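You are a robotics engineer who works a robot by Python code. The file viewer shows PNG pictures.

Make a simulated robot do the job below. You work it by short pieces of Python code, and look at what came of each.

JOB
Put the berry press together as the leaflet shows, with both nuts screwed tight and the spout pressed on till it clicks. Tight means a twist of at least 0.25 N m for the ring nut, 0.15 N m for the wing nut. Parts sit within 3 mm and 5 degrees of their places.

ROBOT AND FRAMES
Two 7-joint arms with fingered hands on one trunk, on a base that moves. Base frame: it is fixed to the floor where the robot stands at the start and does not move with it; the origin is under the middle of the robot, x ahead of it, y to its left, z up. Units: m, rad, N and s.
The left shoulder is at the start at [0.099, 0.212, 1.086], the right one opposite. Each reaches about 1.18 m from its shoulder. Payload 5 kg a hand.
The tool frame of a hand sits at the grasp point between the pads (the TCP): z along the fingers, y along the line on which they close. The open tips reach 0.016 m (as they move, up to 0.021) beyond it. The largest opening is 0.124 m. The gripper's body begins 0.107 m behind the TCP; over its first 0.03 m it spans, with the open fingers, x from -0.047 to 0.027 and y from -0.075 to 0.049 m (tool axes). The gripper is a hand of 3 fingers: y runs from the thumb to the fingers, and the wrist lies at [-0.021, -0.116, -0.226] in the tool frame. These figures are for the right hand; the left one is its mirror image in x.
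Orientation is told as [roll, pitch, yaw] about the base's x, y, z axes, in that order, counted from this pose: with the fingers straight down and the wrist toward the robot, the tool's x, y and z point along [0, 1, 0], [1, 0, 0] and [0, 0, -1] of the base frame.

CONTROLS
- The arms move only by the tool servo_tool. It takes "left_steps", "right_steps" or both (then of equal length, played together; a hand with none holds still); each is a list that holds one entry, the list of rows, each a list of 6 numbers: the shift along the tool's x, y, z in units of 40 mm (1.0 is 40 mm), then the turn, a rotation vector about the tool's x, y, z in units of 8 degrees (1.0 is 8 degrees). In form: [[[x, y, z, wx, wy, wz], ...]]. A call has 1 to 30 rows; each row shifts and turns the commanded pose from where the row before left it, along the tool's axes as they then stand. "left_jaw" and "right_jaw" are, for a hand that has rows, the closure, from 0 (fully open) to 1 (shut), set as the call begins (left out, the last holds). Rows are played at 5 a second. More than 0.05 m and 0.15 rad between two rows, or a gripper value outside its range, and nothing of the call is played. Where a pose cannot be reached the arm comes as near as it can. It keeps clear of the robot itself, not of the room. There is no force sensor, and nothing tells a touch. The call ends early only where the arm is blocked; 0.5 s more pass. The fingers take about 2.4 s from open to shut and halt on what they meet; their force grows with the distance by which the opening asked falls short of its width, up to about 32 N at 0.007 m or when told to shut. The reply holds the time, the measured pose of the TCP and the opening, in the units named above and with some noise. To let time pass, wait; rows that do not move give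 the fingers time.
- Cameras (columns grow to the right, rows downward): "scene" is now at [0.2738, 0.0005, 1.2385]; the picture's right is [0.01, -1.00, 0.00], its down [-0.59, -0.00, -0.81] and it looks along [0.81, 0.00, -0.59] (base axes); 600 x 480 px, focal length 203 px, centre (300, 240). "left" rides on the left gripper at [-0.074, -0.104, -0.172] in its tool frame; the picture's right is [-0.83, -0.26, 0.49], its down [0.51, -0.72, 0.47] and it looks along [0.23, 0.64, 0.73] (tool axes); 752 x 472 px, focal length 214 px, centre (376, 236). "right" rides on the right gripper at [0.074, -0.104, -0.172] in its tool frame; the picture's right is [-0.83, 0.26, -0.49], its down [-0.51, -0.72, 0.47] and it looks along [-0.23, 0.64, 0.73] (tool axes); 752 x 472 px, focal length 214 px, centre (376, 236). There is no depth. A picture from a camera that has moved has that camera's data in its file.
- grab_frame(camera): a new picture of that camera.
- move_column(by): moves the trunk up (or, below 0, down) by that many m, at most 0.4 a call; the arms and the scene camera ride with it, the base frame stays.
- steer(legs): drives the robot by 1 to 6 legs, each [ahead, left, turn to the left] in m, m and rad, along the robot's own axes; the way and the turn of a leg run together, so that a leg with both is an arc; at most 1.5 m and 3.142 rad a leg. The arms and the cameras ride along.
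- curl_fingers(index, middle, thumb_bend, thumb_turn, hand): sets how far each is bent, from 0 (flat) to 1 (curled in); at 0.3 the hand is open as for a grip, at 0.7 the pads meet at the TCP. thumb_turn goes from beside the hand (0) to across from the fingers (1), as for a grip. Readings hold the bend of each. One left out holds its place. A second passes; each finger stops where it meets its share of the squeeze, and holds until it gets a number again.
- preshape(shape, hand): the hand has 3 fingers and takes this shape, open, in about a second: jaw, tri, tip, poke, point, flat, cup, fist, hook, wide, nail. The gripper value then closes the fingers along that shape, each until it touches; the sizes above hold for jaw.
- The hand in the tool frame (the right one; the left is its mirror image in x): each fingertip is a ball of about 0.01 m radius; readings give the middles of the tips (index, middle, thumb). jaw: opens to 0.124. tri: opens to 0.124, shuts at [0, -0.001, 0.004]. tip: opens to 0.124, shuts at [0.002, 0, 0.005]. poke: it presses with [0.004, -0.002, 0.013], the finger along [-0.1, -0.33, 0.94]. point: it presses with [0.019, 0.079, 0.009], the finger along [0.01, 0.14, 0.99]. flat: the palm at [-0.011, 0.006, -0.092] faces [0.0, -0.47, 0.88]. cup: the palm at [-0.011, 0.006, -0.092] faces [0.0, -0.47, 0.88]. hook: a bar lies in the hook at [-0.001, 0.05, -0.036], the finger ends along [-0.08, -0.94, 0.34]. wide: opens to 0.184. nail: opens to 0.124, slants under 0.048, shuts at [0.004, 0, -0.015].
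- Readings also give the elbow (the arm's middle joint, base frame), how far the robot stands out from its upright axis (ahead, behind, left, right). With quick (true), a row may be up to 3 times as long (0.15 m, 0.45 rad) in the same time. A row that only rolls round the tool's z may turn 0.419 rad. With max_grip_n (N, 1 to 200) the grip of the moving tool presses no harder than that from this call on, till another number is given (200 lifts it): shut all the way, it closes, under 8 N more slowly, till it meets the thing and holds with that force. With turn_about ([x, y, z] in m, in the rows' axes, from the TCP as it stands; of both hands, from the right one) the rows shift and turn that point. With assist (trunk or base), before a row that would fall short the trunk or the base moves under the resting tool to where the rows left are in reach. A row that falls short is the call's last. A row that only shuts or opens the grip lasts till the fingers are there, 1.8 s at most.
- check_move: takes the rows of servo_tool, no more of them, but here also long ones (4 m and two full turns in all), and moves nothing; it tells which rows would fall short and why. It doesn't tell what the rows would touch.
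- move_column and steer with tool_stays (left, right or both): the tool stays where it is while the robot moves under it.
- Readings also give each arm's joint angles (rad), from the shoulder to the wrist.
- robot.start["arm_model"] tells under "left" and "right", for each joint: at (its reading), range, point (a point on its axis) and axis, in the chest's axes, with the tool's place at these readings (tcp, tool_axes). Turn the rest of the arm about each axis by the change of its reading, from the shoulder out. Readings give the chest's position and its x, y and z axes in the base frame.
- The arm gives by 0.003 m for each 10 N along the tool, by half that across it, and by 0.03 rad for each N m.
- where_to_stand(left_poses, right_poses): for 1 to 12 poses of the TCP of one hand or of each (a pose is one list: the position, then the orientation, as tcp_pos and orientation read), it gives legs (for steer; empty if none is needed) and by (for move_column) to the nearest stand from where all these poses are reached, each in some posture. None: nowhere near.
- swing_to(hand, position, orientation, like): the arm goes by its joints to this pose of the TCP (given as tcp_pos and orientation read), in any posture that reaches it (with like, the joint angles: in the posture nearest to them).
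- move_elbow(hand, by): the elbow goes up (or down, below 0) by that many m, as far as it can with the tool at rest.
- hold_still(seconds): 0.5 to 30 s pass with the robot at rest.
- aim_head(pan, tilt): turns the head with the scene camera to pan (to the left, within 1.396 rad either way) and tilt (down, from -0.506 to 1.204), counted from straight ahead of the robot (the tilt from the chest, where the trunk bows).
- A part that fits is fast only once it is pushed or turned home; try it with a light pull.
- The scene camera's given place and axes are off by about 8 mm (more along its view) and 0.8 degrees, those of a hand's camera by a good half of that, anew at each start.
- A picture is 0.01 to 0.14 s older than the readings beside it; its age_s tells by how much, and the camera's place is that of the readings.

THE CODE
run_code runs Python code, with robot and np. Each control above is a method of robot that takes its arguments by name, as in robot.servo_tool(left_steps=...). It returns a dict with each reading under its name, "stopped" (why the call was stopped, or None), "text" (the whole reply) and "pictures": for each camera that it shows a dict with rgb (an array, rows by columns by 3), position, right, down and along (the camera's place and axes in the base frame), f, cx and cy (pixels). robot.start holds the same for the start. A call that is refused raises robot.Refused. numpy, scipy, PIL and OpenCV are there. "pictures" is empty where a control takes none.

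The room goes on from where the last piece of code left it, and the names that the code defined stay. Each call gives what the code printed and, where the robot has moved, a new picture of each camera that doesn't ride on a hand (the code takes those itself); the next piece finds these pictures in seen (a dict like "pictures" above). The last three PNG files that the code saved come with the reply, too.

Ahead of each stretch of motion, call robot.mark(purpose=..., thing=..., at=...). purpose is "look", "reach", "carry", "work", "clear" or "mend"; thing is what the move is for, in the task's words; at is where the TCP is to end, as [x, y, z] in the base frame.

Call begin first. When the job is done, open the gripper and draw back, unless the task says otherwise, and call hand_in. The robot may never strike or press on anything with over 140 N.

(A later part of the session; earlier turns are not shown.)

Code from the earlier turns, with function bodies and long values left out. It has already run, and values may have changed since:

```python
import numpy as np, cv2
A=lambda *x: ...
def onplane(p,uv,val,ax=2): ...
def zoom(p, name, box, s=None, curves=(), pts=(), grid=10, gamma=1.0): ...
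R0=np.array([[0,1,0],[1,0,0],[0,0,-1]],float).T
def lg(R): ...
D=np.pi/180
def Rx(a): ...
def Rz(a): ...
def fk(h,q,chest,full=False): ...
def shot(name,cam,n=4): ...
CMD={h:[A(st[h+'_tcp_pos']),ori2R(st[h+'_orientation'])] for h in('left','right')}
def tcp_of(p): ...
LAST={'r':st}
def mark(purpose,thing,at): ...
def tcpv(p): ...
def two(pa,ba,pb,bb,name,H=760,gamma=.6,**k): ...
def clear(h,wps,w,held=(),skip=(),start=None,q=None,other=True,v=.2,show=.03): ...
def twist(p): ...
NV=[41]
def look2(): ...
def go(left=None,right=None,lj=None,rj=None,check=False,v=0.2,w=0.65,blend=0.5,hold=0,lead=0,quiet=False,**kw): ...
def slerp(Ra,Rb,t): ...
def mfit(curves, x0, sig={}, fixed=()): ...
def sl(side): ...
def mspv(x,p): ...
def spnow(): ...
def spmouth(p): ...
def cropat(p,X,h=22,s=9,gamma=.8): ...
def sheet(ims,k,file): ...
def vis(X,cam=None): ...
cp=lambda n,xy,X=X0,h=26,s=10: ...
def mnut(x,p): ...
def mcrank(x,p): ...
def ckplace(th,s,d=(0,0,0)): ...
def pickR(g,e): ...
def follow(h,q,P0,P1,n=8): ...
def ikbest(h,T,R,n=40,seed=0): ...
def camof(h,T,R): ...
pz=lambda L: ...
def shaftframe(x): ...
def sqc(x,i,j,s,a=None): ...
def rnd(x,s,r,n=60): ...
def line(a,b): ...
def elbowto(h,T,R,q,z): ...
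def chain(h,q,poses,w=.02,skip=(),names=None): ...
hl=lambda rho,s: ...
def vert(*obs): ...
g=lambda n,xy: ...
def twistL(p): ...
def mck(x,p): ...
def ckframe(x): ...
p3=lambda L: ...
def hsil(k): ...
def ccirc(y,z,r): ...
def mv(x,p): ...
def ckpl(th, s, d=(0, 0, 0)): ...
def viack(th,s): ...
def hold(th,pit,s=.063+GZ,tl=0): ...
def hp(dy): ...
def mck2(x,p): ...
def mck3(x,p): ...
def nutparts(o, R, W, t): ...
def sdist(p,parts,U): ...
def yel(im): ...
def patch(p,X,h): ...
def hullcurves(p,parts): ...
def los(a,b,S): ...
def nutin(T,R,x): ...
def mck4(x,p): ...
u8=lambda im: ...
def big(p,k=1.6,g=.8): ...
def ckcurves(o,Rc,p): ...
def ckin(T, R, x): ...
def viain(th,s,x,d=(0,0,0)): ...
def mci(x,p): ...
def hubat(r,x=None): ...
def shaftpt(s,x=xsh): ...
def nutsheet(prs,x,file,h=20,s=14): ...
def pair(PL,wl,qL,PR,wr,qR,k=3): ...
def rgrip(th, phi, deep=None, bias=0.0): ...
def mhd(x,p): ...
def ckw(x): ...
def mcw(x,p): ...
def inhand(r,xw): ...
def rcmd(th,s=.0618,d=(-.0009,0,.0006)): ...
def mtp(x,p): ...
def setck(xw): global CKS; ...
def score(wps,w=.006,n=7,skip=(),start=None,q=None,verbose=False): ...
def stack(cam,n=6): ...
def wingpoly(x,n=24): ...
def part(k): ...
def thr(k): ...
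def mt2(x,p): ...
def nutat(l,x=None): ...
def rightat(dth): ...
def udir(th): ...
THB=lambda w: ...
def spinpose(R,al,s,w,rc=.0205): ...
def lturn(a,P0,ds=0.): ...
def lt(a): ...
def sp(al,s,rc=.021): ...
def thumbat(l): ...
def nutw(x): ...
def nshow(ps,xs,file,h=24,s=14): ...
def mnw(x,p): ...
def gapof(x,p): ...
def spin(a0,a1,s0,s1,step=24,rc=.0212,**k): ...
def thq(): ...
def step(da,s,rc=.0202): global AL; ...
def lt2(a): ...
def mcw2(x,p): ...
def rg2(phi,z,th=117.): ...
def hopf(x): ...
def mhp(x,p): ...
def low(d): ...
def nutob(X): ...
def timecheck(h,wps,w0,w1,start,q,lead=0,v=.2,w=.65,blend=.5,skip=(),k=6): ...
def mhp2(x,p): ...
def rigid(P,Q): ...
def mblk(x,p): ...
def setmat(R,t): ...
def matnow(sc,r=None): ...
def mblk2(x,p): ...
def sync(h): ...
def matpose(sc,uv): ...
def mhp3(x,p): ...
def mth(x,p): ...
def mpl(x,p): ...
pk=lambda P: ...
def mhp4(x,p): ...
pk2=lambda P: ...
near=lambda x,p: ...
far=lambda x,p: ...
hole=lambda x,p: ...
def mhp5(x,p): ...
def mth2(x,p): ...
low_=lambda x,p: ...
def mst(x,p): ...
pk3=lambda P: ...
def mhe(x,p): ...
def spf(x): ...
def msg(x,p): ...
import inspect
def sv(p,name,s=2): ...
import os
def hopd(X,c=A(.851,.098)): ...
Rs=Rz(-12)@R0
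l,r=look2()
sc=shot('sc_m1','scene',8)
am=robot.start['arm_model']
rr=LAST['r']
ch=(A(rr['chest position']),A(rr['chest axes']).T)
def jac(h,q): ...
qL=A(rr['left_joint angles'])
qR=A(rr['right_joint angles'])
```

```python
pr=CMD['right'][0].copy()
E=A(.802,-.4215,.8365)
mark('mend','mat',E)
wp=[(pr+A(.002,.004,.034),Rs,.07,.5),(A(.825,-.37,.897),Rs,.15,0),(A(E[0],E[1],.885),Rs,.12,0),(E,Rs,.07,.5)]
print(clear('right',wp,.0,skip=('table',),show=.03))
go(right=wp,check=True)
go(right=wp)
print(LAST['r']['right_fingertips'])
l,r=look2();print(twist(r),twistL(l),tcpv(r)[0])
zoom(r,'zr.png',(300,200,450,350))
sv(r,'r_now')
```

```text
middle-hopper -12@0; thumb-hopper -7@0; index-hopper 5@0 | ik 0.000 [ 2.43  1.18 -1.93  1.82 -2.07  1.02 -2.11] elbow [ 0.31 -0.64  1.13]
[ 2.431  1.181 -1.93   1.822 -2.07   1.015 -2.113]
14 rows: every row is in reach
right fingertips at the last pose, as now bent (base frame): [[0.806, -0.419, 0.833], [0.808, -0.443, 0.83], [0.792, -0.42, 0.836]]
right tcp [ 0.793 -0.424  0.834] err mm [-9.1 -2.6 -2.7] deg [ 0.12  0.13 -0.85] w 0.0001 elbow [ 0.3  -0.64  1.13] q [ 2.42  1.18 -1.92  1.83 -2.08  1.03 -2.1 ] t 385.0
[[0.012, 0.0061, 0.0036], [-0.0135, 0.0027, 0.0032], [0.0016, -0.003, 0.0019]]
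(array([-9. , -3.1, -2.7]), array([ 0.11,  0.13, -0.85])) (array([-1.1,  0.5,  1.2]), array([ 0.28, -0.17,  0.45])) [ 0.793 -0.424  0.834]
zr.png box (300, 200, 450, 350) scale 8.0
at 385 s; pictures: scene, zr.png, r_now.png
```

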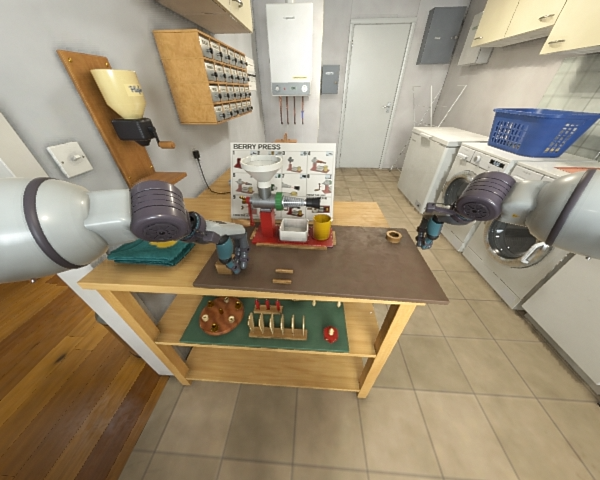

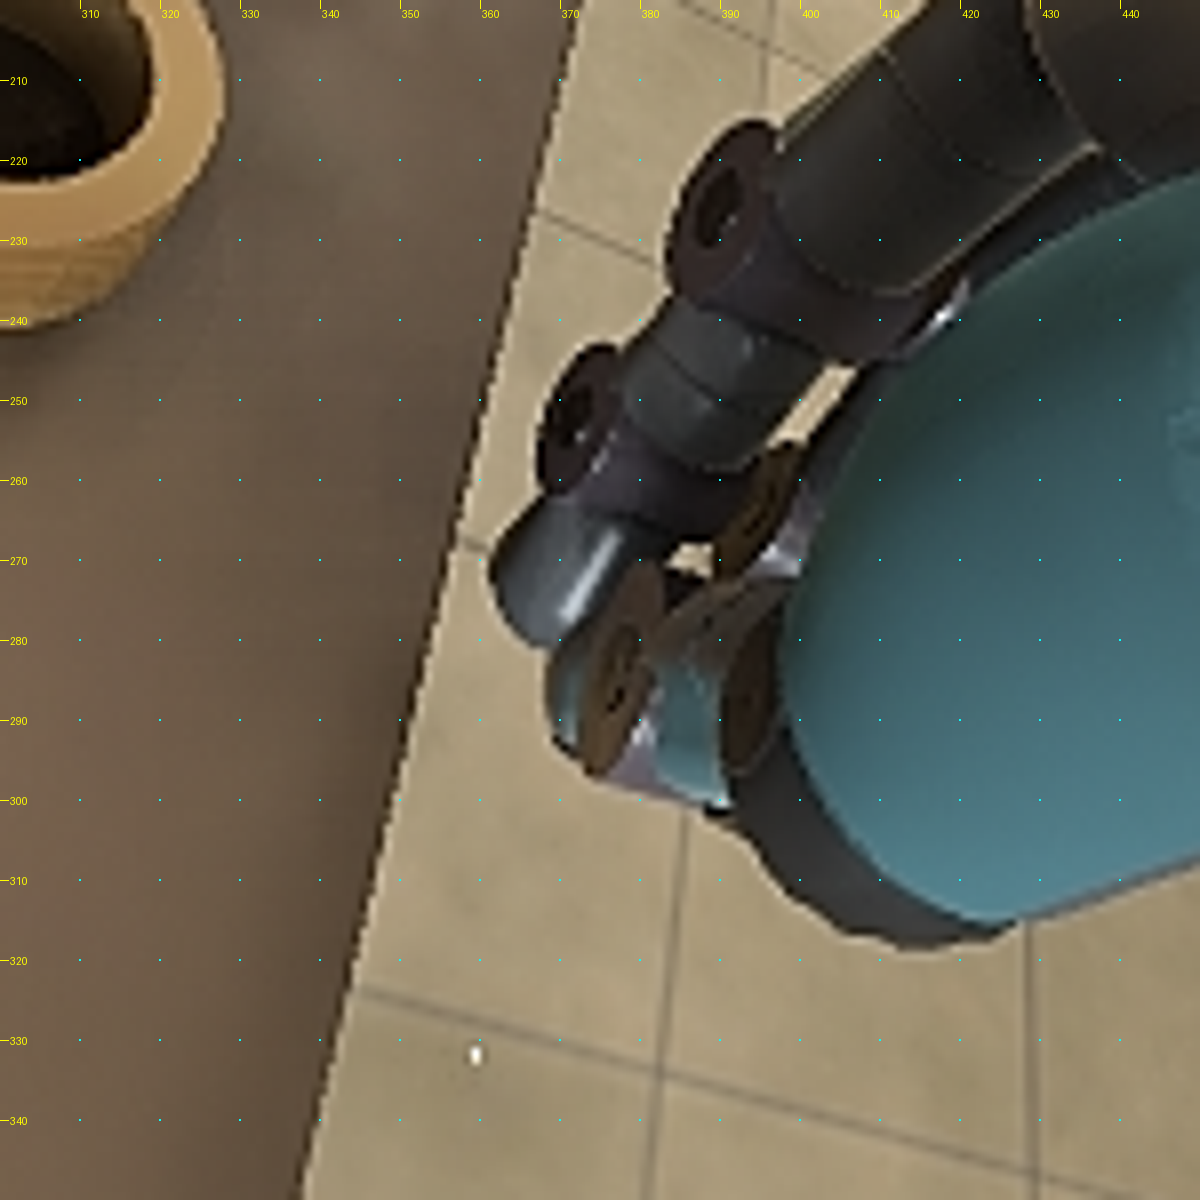

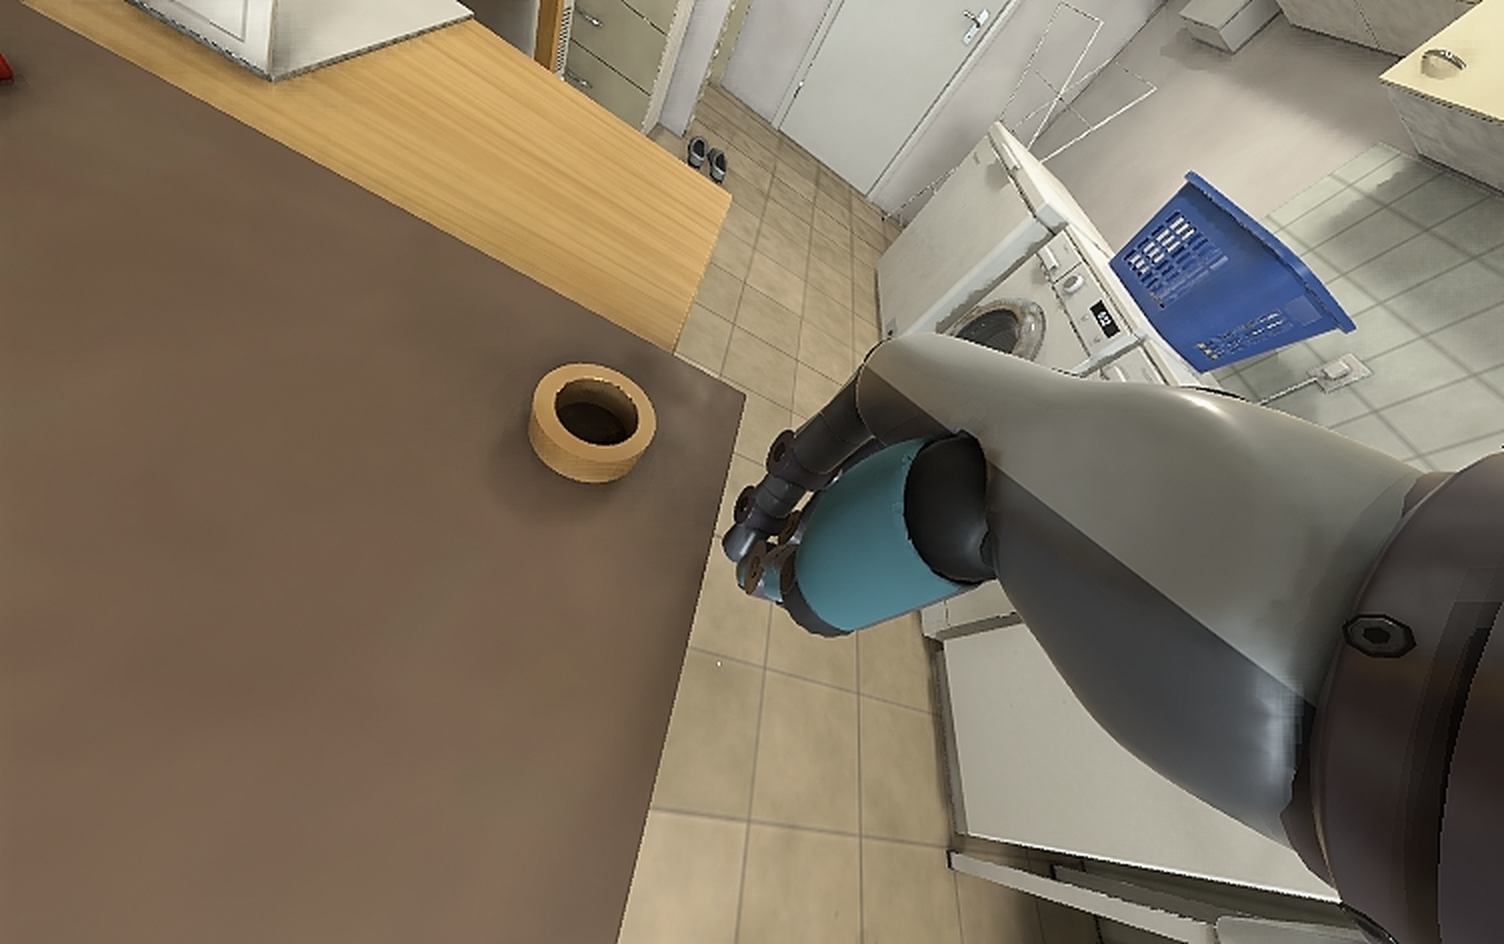

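```python
print('mat edge',onplane(r,(357,268),.836),onplane(r,(372.5,197.5),.836),'table edge',onplane(r,(339,174),.824),onplane(r,(365,98),.824))
pl,Rl=CMD['left'][0].copy(),CMD['left'][1].copy();pr=CMD['right'][0].copy()
mark('mend','mat',A(.808,-.375,.8325))
go(left=[(pl+A(0,.0005,0),Rl,.02,.6),(pl+A(.006,.027,0),Rl,.02,1.6)],right=[(pr+A(.002,.0115,-.0015),Rs,.02,.6),(pr+A(.013,.039,-.0015),Rs,.02,1.6)],blend=.1)
print(LAST['r']['right_fingertips'],LAST['r']['robot x, y, heading'])
l,r=look2();print(twist(r),twistL(l))
sc=shot('sc_m2','scene')
two(sc,(170,265,220,300),sc,(415,280,465,315),'z1.png',H=500,gamma=1.0)
sv(r,'r_now');sv(l,'l_now')
```

```text
mat edge [ 0.798 -0.397  0.836] [ 0.891 -0.404  0.836] table edge [ 0.917 -0.362  0.824] [ 1.132 -0.372  0.824]
left tcp [0.67  0.166 0.86 ] err mm [ -8.5 -22.9   3.3] deg [-0.53  0.2  -1.51] w 0.0021 elbow [0.34 0.62 1.11] q [ 2.26  1.13 -1.7   2.19  1.14 -0.97  0.87] t 388.2
right tcp [ 0.8   -0.413  0.831] err mm [-14.9 -30.3  -4.4] deg [-0.01  0.27 -2.37] w 0.0001 elbow [ 0.32 -0.63  1.13] q [ 2.38  1.13 -1.91  1.82 -2.11  1.05 -2.03] t 388.2
[[0.0111, 0.0034, 0.0028], [-0.0141, 0.0021, 0.0023], [-0.0012, -0.0039, 0.0023]] [-0.0007, -0.0023, -0.013]
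(array([-13.1, -31.1,  -4.4]), array([-0.03,  0.26, -2.37])) (array([ -7.3, -23.5,   3. ]), array([-0.43,  0.21, -1.56]))
z1.png box (170, 265, 220, 300) scale 14.286
z1.png box (415, 280, 465, 315) scale 14.286
at 388 s; pictures: scene, z1.png, r_now.png, l_now.png
```

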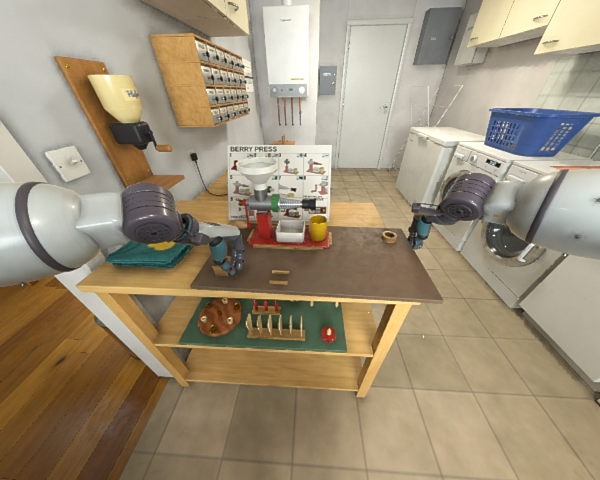

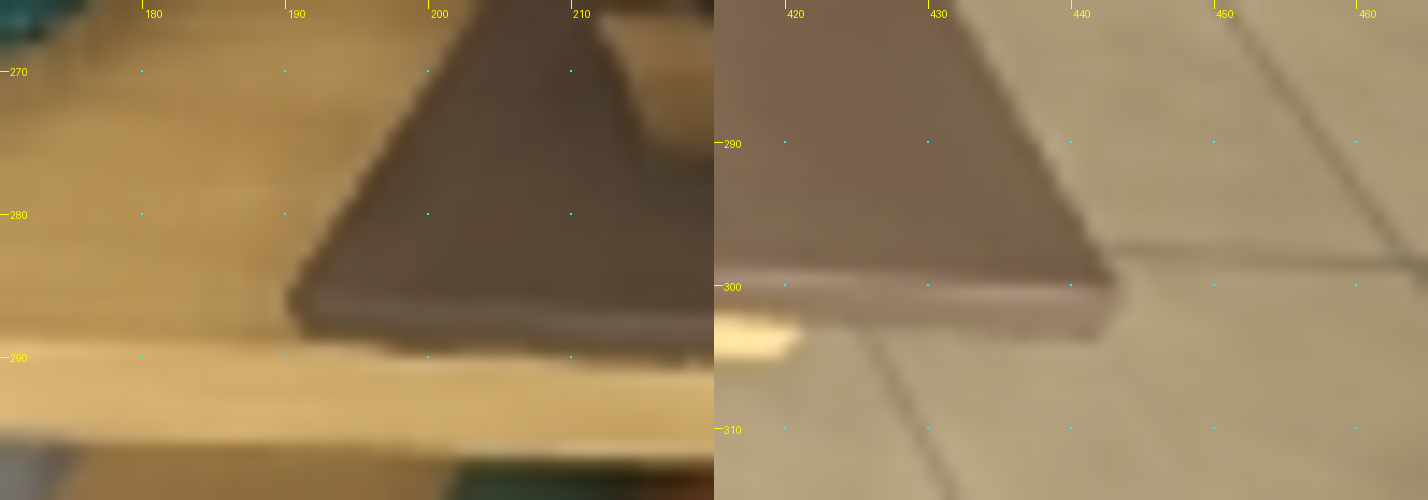

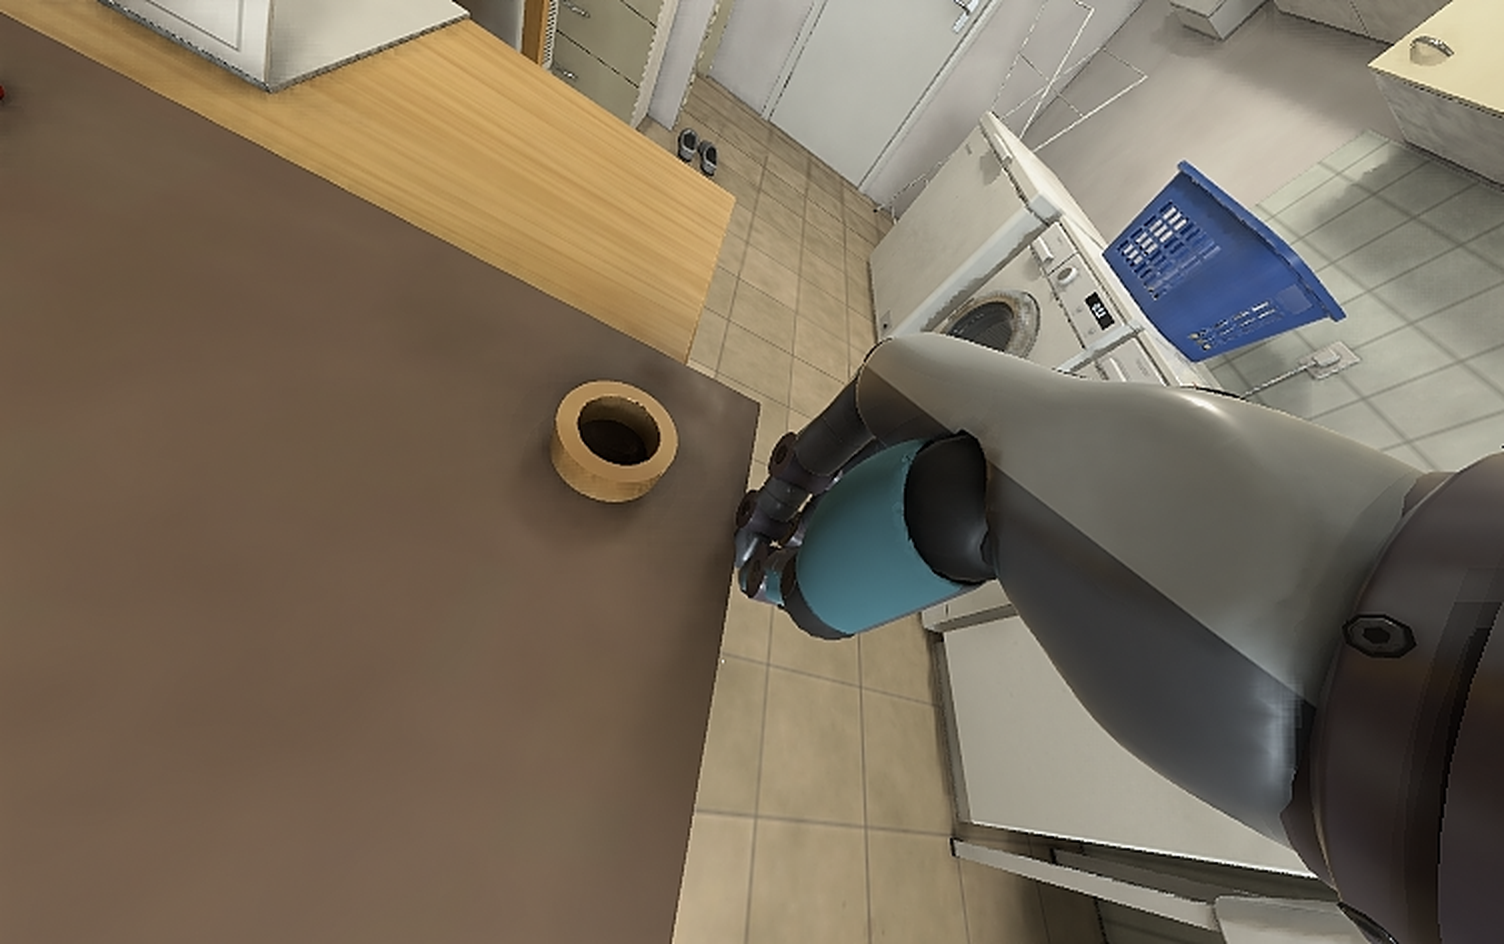

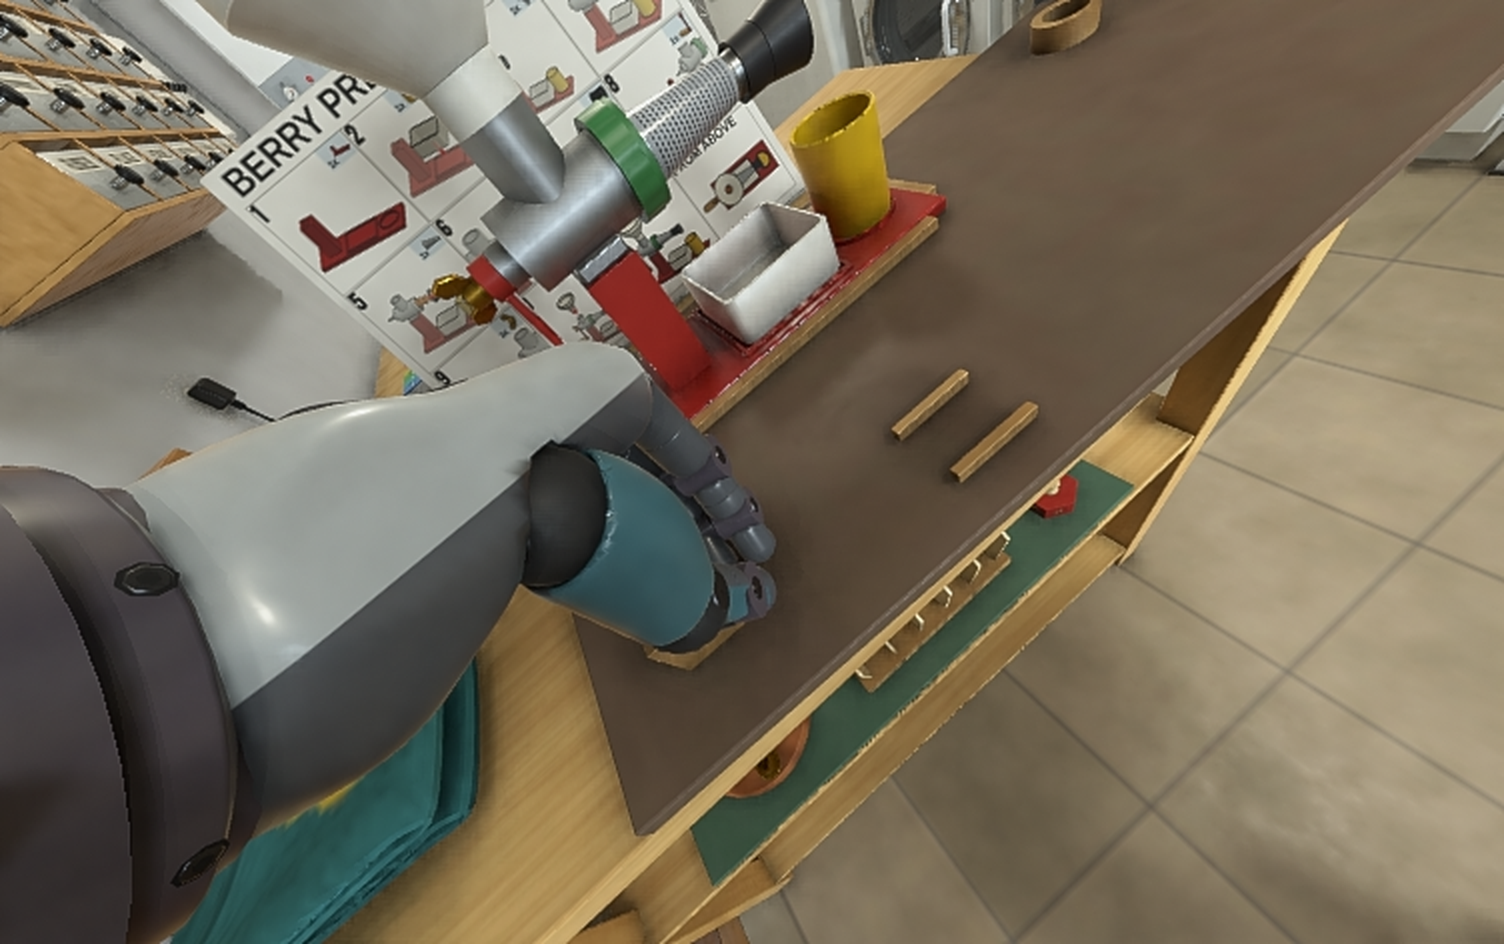

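```python
print(LAST['r']['text'])
rr=LAST['r']
c1=(A(rr['chest position']),A(rr['chest axes']).T)
print('chest rot',lg(c1[1]@ch[1].T)/D,'shift',(c1[0]-ch[0])*1000)
for h in('left','right'):
    T=A(rr[h+'_tcp_pos']);o=rr[h+'_orientation']
    body=c1[1]@ch[1].T@(T-ch[0])+c1[0]-T
    print(h,'lag',(T-CMD[h][0])*1000,'by body',body*1000)
```

```text
clock: 388.2
left_tcp_pos: [0.6722, 0.1655, 0.8598]
left_orientation: [-0.08, -0.001, -0.382]
left_gripper_width: 0.0021
left_shape: jaw
left_bend: [0.7, 0.68, 0.69, 1.0]
left_fingertips: [[-0.0088, 0.0104, 0.0043], [0.0146, 0.0112, 0.0059], [-0.0002, -0.0115, 0.0028]]
left_joint angles: [2.258, 1.127, -1.703, 2.194, 1.14, -0.967, 0.867]
left_elbow: [0.3394, 0.6237, 1.1124]
right_tcp_pos: [0.8016, -0.4137, 0.8314]
right_orientation: [-0.003, 0.006, -0.249]
right_gripper_width: 0.0001
right_shape: jaw
right_bend: [0.72, 0.72, 0.71, 1.0]
right_fingertips: [[0.0111, 0.0034, 0.0028], [-0.0141, 0.0021, 0.0023], [-0.0012, -0.0039, 0.0023]]
right_joint angles: [2.384, 1.131, -1.908, 1.817, -2.11, 1.054, -2.032]
right_elbow: [0.3192, -0.6336, 1.1342]
left joints allow a turn about the tool's z of: [3.665, -2.094]
right joints allow a turn about the tool's z of: [5.411, -0.524]
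trunk travel left (down, up): [-0.282, 0.281]
robot x, y, heading: [-0.0007, -0.0023, -0.013]
stands out: [0.86, 0.296, 0.701, 0.726]
chest position: [0.0771, -0.011, 1.1127]
chest axes: [[0.816, -0.0038, -0.5781], [0.0108, 0.9999, 0.0085], [0.578, -0.0132, 0.816]]
head pan, tilt: [0.007, 0.628]
chest rot [ 0.431 -0.568 -0.545] shift [ -5.7 -10.5   7.6]
left lag [ -6.3 -23.1   3. ] by body [ -1.735 -14.29   14.697]
right lag [-13.4 -31.2  -3.6] by body [ -6.982 -15.263  11.597]
at 388 s; pictures: none, as the robot has not moved
```

```python
G=globals()
pics=[(k,v) for k,v in G.items() if isinstance(v,dict) and 'rgb' in v and 'cam' in v]
print(len(pics),pics[-1][1].keys())
for k,v in pics:
    if v['cam']=='scene':
        print(k,{q:np.round(v[q],4).tolist() for q in v if q in('position','along','right','p0','clock','t')})
import glob
fs=sorted(glob.glob('*'),key=os.path.getmtime);print(len(fs),fs[-60:])
```

```text
301 dict_keys(['position', 'right', 'down', 'along', 'f', 'cx', 'cy', 'age_s', 'rgb', 'cam', 'p0', 'R0', 'e', 'name'])
s1 {'position': [0.2621, -0.0084, 1.2436], 'right': [0.0045, -1.0, -0.0036], 'along': [0.8033, 0.0057, -0.5956], 'p0': [0.2744, 0.0005, 1.2368]}
s10 {'position': [0.2621, -0.0084, 1.2429], 'right': [0.0047, -1.0, -0.0032], 'along': [0.8032, 0.0057, -0.5957], 'p0': [0.2747, 0.0007, 1.2361]}
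s11 {'position': [0.2615, -0.0085, 1.2441], 'right': [0.0051, -1.0, -0.003], 'along': [0.8034, 0.0059, -0.5954], 'p0': [0.2744, 0.0006, 1.2371]}
s16 {'position': [0.2621, -0.0085, 1.2426], 'right': [0.0047, -1.0, -0.0034], 'along': [0.8032, 0.0057, -0.5956], 'p0': [0.2747, 0.0006, 1.2357]}
s25 {'position': [0.2621, -0.0086, 1.2426], 'right': [0.0047, -1.0, -0.0034], 'along': [0.8033, 0.0058, -0.5956], 'p0': [0.2747, 0.0005, 1.2358]}
s26 {'position': [0.2613, -0.008, 1.2439], 'right': [0.0053, -1.0, -0.0032], 'along': [0.8034, 0.0061, -0.5954], 'p0': [0.2738, 0.0011, 1.237]}
s30 {'position': [0.2617, -0.0082, 1.2431], 'right': [0.0053, -1.0, -0.0035], 'along': [0.8033, 0.0063, -0.5956], 'p0': [0.2744, 0.0009, 1.2362]}
s32 {'position': [0.2612, -0.008, 1.2449], 'right': [0.0049, -1.0, -0.0034], 'along': [0.8034, 0.006, -0.5955], 'p0': [0.2739, 0.0011, 1.238]}
s65 {'position': [0.2606, -0.0081, 1.247], 'right': [0.0052, -1.0, -0.0033], 'along': [0.8034, 0.0061, -0.5954], 'p0': [0.2732, 0.001, 1.2402]}
S_ {'position': [0.2607, -0.0083, 1.2466], 'right': [0.0051, -1.0, -0.0034], 'along': [0.8034, 0.0061, -0.5955], 'p0': [0.2733, 0.0008, 1.2398]}
s69 {'position': [0.2609, -0.0082, 1.2459], 'right': [0.0051, -1.0, -0.0034], 'along': [0.8033, 0.0061, -0.5955], 'p0': [0.2736, 0.001, 1.2391]}
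s76 {'position': [0.2609, -0.0081, 1.2467], 'right': [0.0051, -1.0, -0.0034], 'along': [0.8033, 0.0061, -0.5956], 'p0': [0.2735, 0.001, 1.2399]}
sc {'position': [0.254, -0.0223, 1.2613], 'right': [-0.0061, -0.9999, -0.0118], 'along': [0.8046, 0.0021, -0.5938], 'p0': [0.2667, -0.0133, 1.2546]}
24 ['now.json', 'printed.txt', 's.png', 'l2.png', 'lib.py', 'p0.pkl', 'lib2.py', 'lib3.py', 'lib4.py', 'lib5.py', 'lib6.py', 'lib7.py', 'l.png', 'r.png', 'c.png', 'b.png', 'a.png', 'z2.png', 'z3.png', 'zl.png', 'zr2.png', 'zr.png', 'z1.png', 'pics']
at 388 s; pictures: none, as the robot has not moved
```

```python
rows=[]
for k,v in pics:
    if v['cam']=='scene' or not(k[1:].isdigit()): continue
    p=v['position'];rows.append((p[2],k,np.round(p,3)))
rows.sort(key=lambda t:t[0])
for t in rows[:25]: print(t[1],t[2])
# cameras that lay outside the mat's outline
print('right of mat',[(k,p.tolist()) for z,k,p in rows if p[1]<-.40][:12])
print('left of mat',[(k,p.tolist()) for z,k,p in rows if p[1]>.40][:12])
zoom(l,'zl.png',(290,360,400,440),gamma=.7)
zoom(l,'zl2.png',(620,40,752,160),gamma=.7)
```

```text
r109 [0.616 0.339 0.952]
r110 [0.616 0.34  0.952]
r108 [0.617 0.34  0.953]
r111 [0.617 0.339 0.953]
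r107 [0.613 0.341 0.957]
r130 [ 0.723 -0.317  0.997]
r129 [ 0.713 -0.331  1.   ]
r31 [0.647 0.114 1.007]
l93 [1.002 0.399 1.014]
l94 [1.002 0.398 1.014]
l90 [1.002 0.41  1.014]
l91 [1.003 0.404 1.014]
l92 [1.002 0.4   1.015]
l88 [1.005 0.432 1.016]
l89 [1.003 0.411 1.017]
r128 [ 0.763 -0.213  1.018]
r127 [ 0.749 -0.242  1.018]
r79 [0.561 0.162 1.018]
r2 [0.561 0.161 1.018]
r80 [0.561 0.161 1.018]
r126 [ 0.749 -0.241  1.018]
r3 [0.56  0.161 1.018]
r81 [0.56  0.161 1.018]
l67 [0.696 0.038 1.022]
r58 [0.626 0.037 1.023]
right of mat []
left of mat [('l90', [1.002, 0.41, 1.014]), ('l91', [1.003, 0.404, 1.014]), ('l88', [1.005, 0.432, 1.016]), ('l89', [1.003, 0.411, 1.017]), ('l110', [0.861, 0.405, 1.059]), ('l109', [0.855, 0.404, 1.066]), ('l102', [0.875, 0.404, 1.067]), ('l101', [0.874, 0.404, 1.07]), ('l98', [0.871, 0.405, 1.072]), ('l97', [0.871, 0.406, 1.073]), ('l99', [0.872, 0.404, 1.073]), ('l96', [0.871, 0.407, 1.074])]
zl.png box (290, 360, 400, 440) scale 12.727
zl2.png box (620, 40, 752, 160) scale 10.0
at 388 s; pictures: zl.png, zl2.png
```

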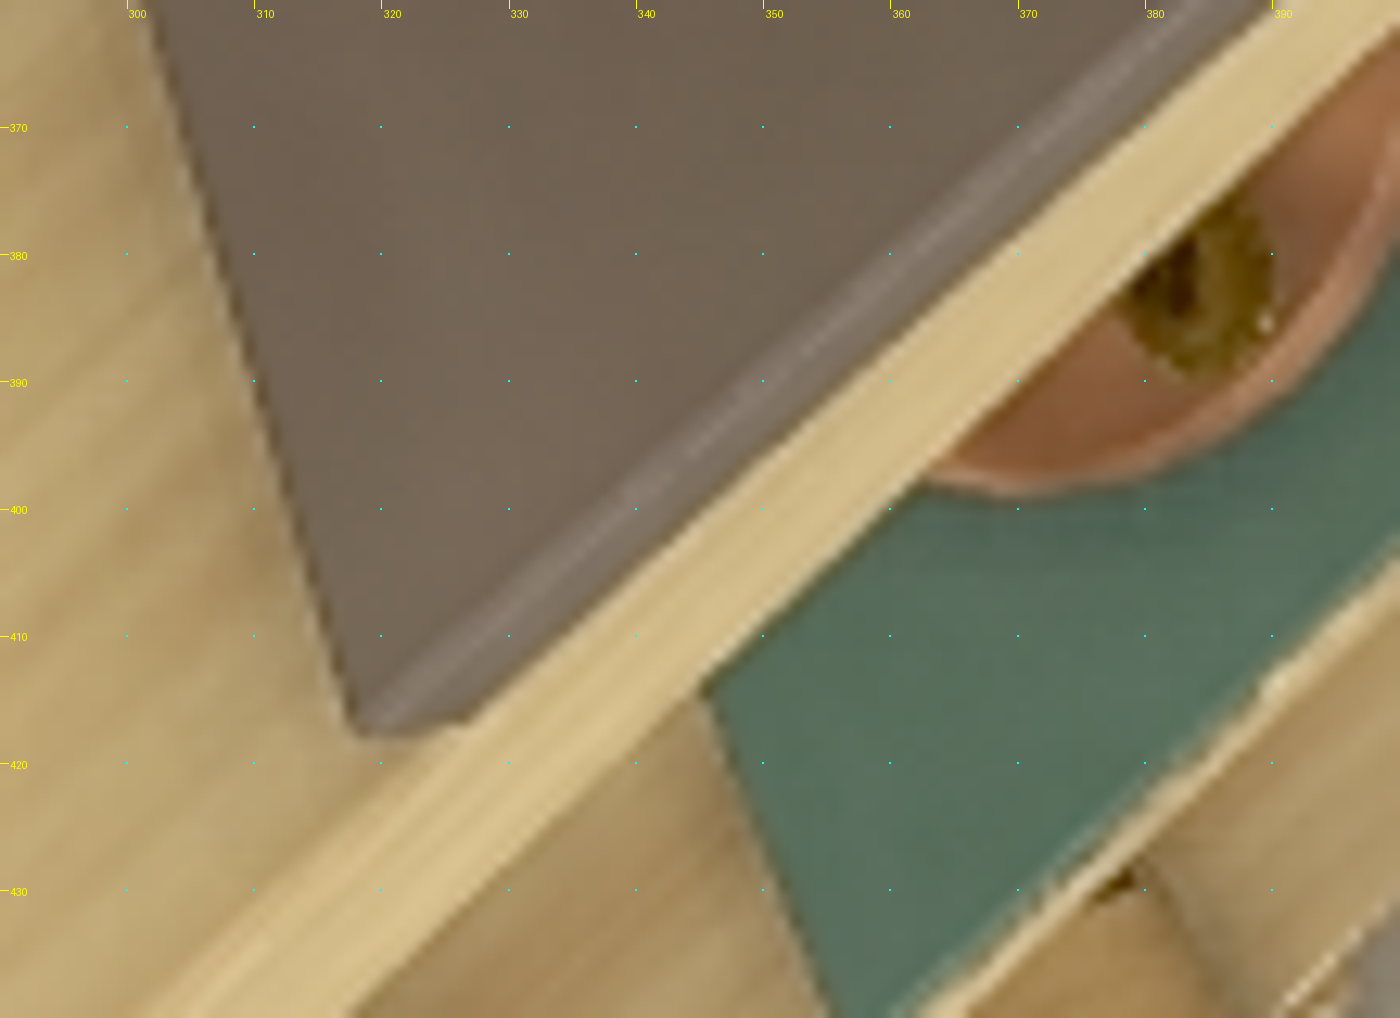

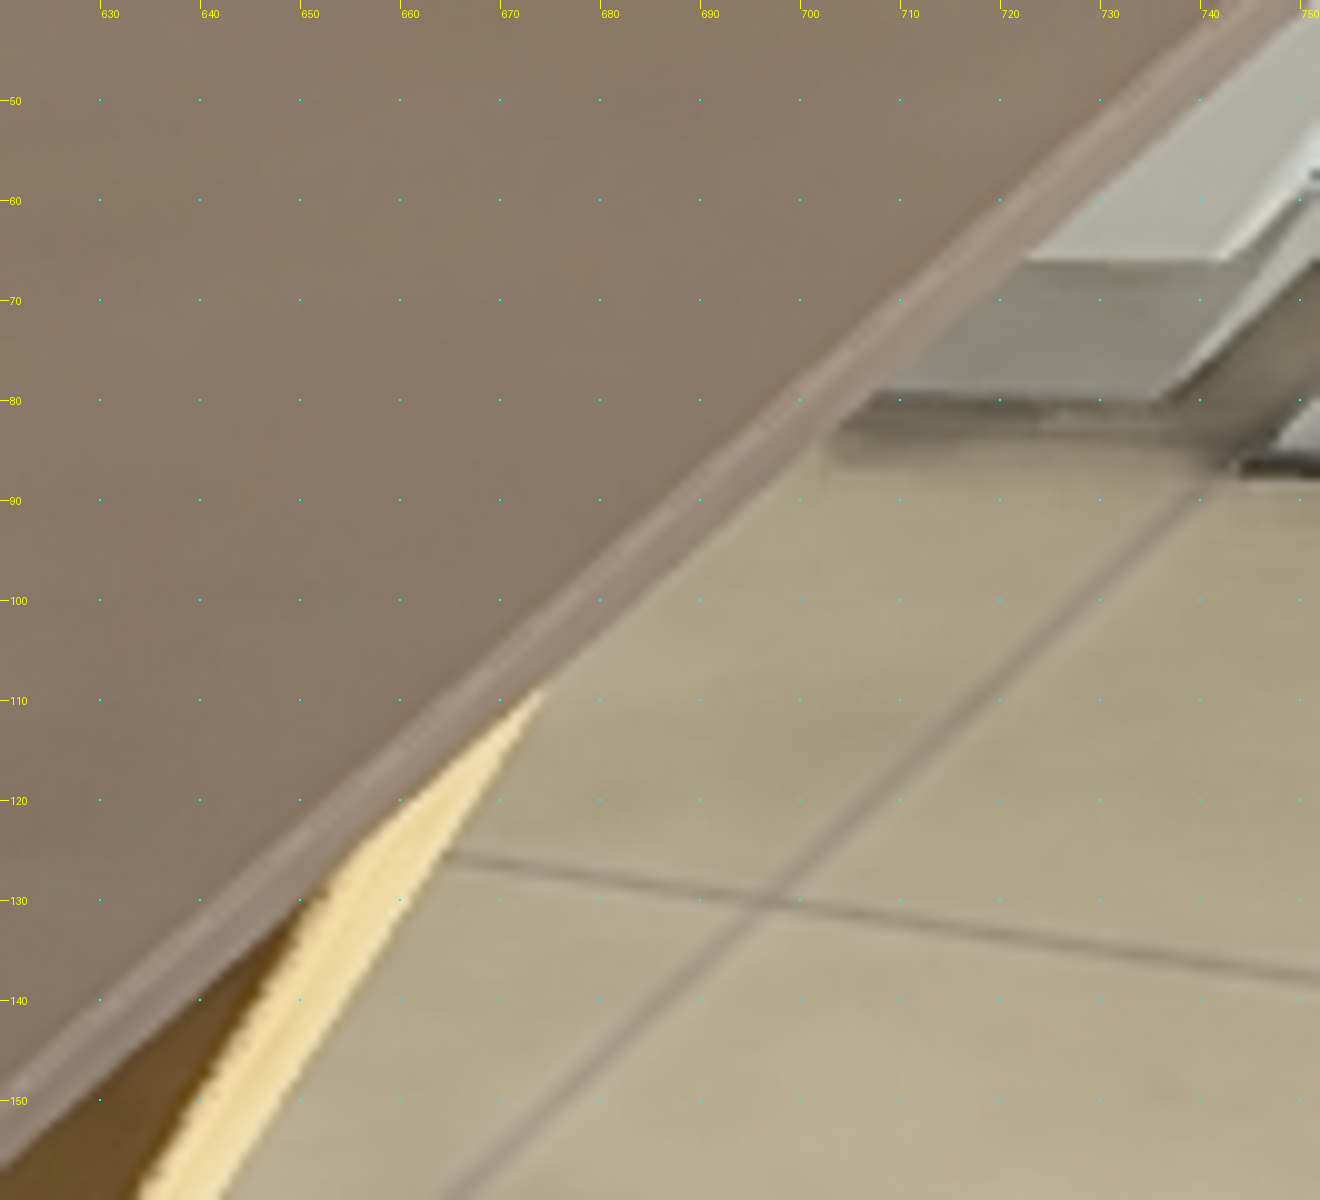

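```python
n=NV[0]
for i in range(n-32,n):
    for c in 'lr':
        p=G.get(c+str(i))
        if p is None: continue
        T,R=tcp_of(p);Q=R@R0.T
        e=A(np.arctan2(Q[2,1],Q[2,2]),-np.arcsin(Q[2,0]),np.arctan2(Q[1,0],Q[0,0]))/D
        print(c+str(i),np.round(T*1000,1),np.round(e,1),end='   ')
    print()
```

```text
l99 [871.7 233.5 949.9] [-90.9  47.1  -4.7]   r99 [789.9 256.7 954.8] [ -6.1 -25.2  -4.2]   
l100 [872.3 232.5 953.1] [-91.1  47.3  -4.8]   r100 [789.5 256.6 954.8] [ -6.1 -25.2  -4.2]   
l101 [873.9 232.  946.9] [-91.2  47.2  -4.9]   r101 [790.  256.  958.3] [ -6.2 -25.4  -4.2]   
l102 [875.7 232.1 945.9] [-91.3  47.1  -5. ]   r102 [789.8 256.  958.7] [ -6.1 -25.5  -4.2]   
l103 [875.4 232.2 975.1] [-91.3  49.4  -5. ]   r103 [790.6 255.7 958.6] [ -6.1 -25.5  -4.2]   
l104 [874.6 234.5 975.4] [-91.4  49.3  -5.2]   r104 [790.1 255.7 958.4] [ -6.1 -25.5  -4.2]   
l105 [873.3 235.4 974.3] [-90.5  37.5  -4.7]   r105 [789.7 256.5 957.1] [ -6.2 -25.4  -4.1]   
l106 [873.3 235.5 974.2] [-90.5  37.5  -4.8]   r106 [789.7 256.5 957.1] [ -6.2 -25.4  -4.1]   
l107 [873.5 235.7 974.2] [-90.6  37.5  -4.8]   r107 [799.2 255.3 929.9] [  3.  -51.9  -6.6]   
l108 [874.3 236.2 974.8] [-90.7  37.5  -4.9]   r108 [802.9 253.4 926.9] [  2.8 -51.9  -6.5]   
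l109 [875.8 232.5 946.1] [-90.3  37.5  -4.5]   r109 [802.2 252.7 925.6] [  2.8 -51.9  -6.3]   
l110 [880.7 232.3 939.7] [-90.5  37.5  -4.8]   r110 [802.1 252.7 925.9] [  2.8 -51.9  -6.3]   
l111 [ 856.4  310.2 1010.5] [-77.4  36.   34.5]   r111 [802.8 252.8 925.5] [  3.2 -51.8  -6.9]   
l112 [ 856.2  307.9 1009.8] [-77.4  36.1  34.4]   r112 [ 855.2 -275.9  953.8] [ 0.   0.1 11.8]   
l113 [648.6 101.9 864.6] [ -0.    0.1 -14.9]   r113 [ 855.7 -275.9  954.2] [ 0.   0.1 11.8]   
l114 [673.1 161.1 858.9] [ -1.9  -0.1 -17.1]   r114 [ 854.9 -279.4  955.1] [ 0.2 -0.1 11.7]   
l115 [674.4 161.1 858.9] [ -1.9  -0.  -17.3]   r115 [ 831.1 -328.8  954.8] [ 0.2 -0.  11.6]   
l116 [674.  161.  858.8] [ -1.9  -0.  -17.2]   r116 [ 829.5 -331.   922.2] [ 0.1  0.  11.6]   
l117 [674.  161.2 858.8] [ -1.9  -0.  -17.2]   r117 [ 829.2 -330.1  951.6] [ 0.2 -0.  11.6]   
l118 [673.9 161.2 858.2] [ -1.9   0.  -17.2]   r118 [ 847.3   -0.7 1131.7] [ 0.1  0.1 14.7]   
l119 [674.  161.5 858.6] [ -1.9  -0.  -17.2]   r119 [ 851.8   99.1 1116.6] [ 0.1 -0.3 14.6]   
l120 [674.  161.5 858.6] [ -1.9  -0.  -17.2]   r120 [ 851.8   99.1 1116.6] [ 0.1 -0.3 14.6]   
l121 [674.  161.2 858.5] [ -1.9  -0.  -17.2]   r121 [ 851.4   98.1 1101.3] [ 0.1 -0.3 14.6]   
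l122 [674.1 161.5 858.6] [ -1.9  -0.  -17.2]   r122 [ 849.7   98.8 1092.1] [ 0.1 -0.3 14.7]   
l123 [673.9 161.4 858.5] [ -1.9  -0.  -17.2]   r123 [ 850.    99.9 1141.3] [ 0.  -0.4 14.7]   
l124 [672.7 160.5 857.6] [ -2.   -0.  -17.3]   r124 [ 826.  -331.4  892.4] [  0.3   0.1 -12.3]   
l125 [673.3 160.1 857.5] [ -2.1   0.  -17.2]   r125 [ 828.8 -335.6  859.4] [  0.2   0.2 -12.4]   
l126 [673.5 160.7 857.3] [ -2.    0.  -17.1]   r126 [ 830.4 -333.4  851.8] [  0.3   0.  -12.2]   
l127 [673.4 160.7 856.9] [ -2.1   0.  -17.1]   r127 [ 830.5 -333.5  851.3] [  0.3   0.  -12.2]   
l128 [671.  162.4 857.7] [ -4.   -0.2 -20.7]   r128 [ 845.6 -305.2  851.9] [  0.3  -0.3 -11.9]   
l129 [671.4 163.1 857.7] [ -3.7  -0.2 -19.9]   r129 [ 792.9 -424.1  833.8] [  0.1   0.2 -12.9]   
l130 [670.  165.7 860.1] [ -4.6  -0.2 -22. ]   r130 [ 800.1 -412.8  830.6] [ -0.1   0.3 -14.4]
at 388 s; pictures: none, as the robot has not moved
```

```python
pl=CMD['left'][0].copy();pr=CMD['right'][0].copy()
mark('mend','mat',A(.825,-.40,.8325))
try:
    go(left=[(pl+A(.001,-.001,.002),Rl,.02,1.6)],right=[(pr+A(.022,-.004,.003),Rs,.02,1.6)])
except RuntimeError: pass
rr=LAST['r']
print(rr['right_fingertips'],rr['left_fingertips'],rr['robot x, y, heading'],rr['chest position'])
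l,r=look2();print(twist(r),twistL(l))
sc=shot('sc_m3','scene')
two(sc,(170,265,220,300),sc,(415,280,465,315),'z1.png',H=500,gamma=1.0)
zoom(r,'zr.png',(260,130,420,320))
```

```text
left tcp [0.672 0.162 0.859] err mm [ -7.3 -25.3  -0.2] deg [-0.72  0.27 -1.55] w 0.0015 elbow [0.34 0.62 1.11] q [ 2.26  1.12 -1.7   2.19  1.14 -0.96  0.87] t 390.8
right tcp [ 0.821 -0.414  0.831] err mm [-16.5 -27.6  -6.7] deg [-0.08  0.6  -1.9 ] w 0.0001 elbow [ 0.34 -0.63  1.13] q [ 2.37  1.1  -1.9   1.76 -2.08  1.04 -2.07] t 390.8
[[0.0108, 0.002, 0.0023], [-0.0141, 0.0021, 0.0023], [-0.0009, -0.0054, 0.0012]] [[-0.0088, 0.0104, 0.0043], [0.0169, 0.0088, 0.0043], [-0.0002, -0.0115, 0.0028]] [-0.0007, -0.0023, -0.013] [0.0777, -0.0095, 1.1116]
(array([-14.9, -28.5,  -6.7]), array([-0.12,  0.59, -1.9 ])) (array([ -5.9, -26.1,   0.2]), array([-0.77,  0.18, -1.59]))
z1.png box (170, 265, 220, 300) scale 14.286
z1.png box (415, 280, 465, 315) scale 14.286
zr.png box (260, 130, 420, 320) scale 6.316
at 391 s; pictures: scene, z1.png, zr.png
```

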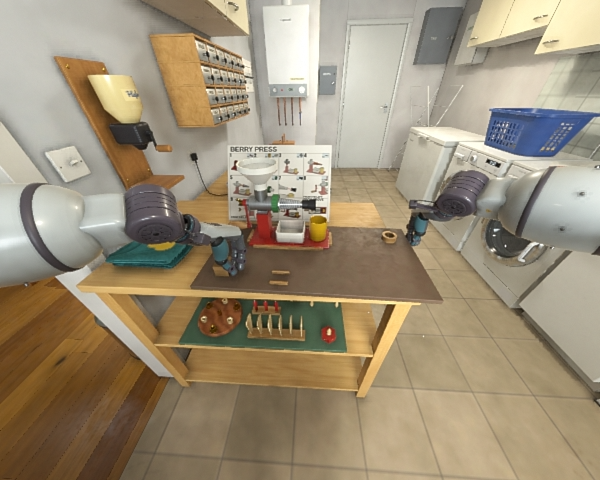

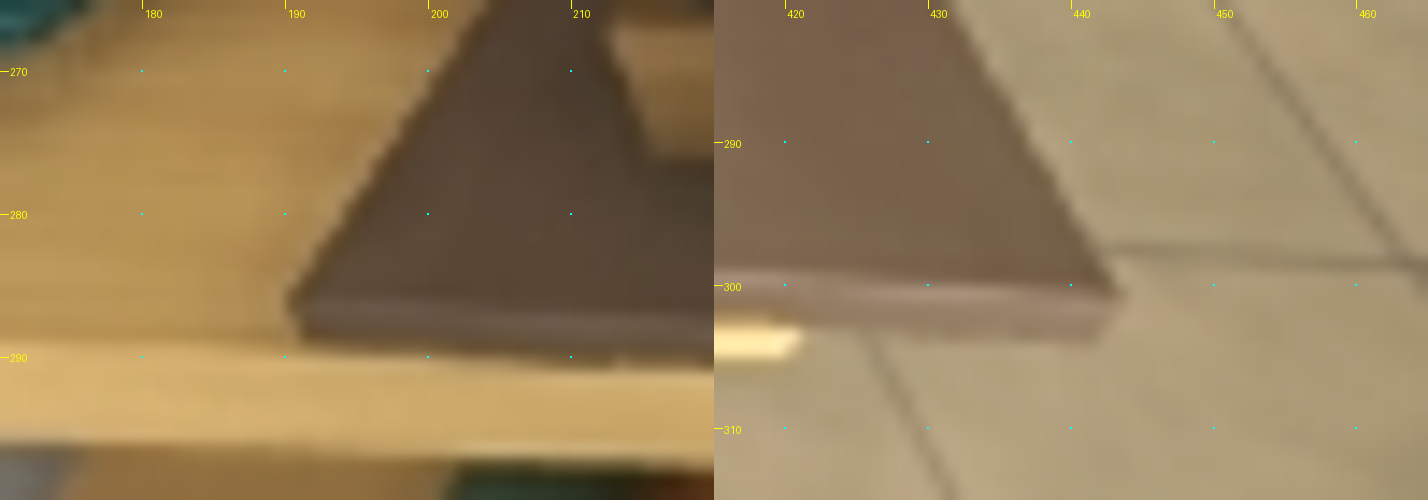

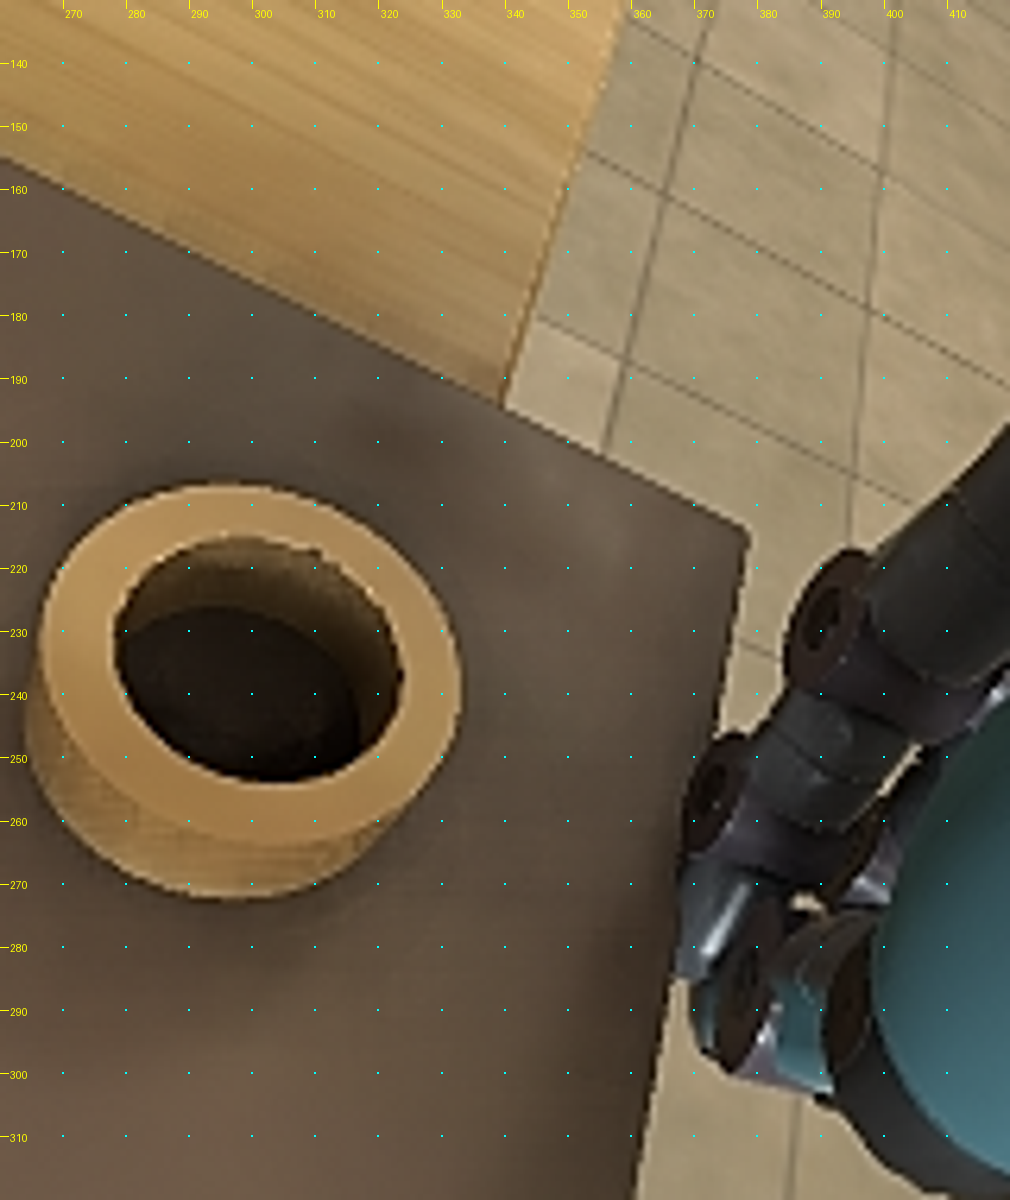

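```python
pl=CMD['left'][0].copy();pr=CMD['right'][0].copy()
Ru=Rz(-5)@Rx(50)@R0
U=A(.80,-.4047,.8035)
pre=U+A(0,-.014,-.008)+A(.007,.002,.003)
wp=[(A(.828,-.428,.837),Rs,.04,1.0),(A(.815,-.445,.815),slerp(Rs,Ru,.6),.1,0),(pre,Ru,.06,.5)]
print(clear('right',wp,.0,skip=('table',),show=.03))
go(right=wp,check=True)
q=clear('right',wp,.0,skip=('table',),show=.0)
print('Nm/N',jac('right',q)[:3].T@Ru[:,0])
```

```text
index-hopper 8@0; thumb-hopper 9@0 | ik 0.001 [ 1.64  1.26 -1.22  1.53 -0.94  0.55 -2.98] elbow [ 0.25 -0.67  1.01]
[ 1.637  1.256 -1.219  1.535 -0.944  0.555 -2.982]
15 rows: every row is in reach
right fingertips at the last pose, as now bent (base frame): [[0.803, -0.411, 0.803], [0.801, -0.427, 0.784], [0.795, -0.418, 0.794]]
 | ik 0.001 [ 1.64  1.26 -1.22  1.53 -0.94  0.55 -2.98] elbow [ 0.25 -0.67  1.01]
Nm/N [ 0.564 -0.424  0.472  0.452  0.167 -0.037  0.043]
at 391 s; pictures: scene
```

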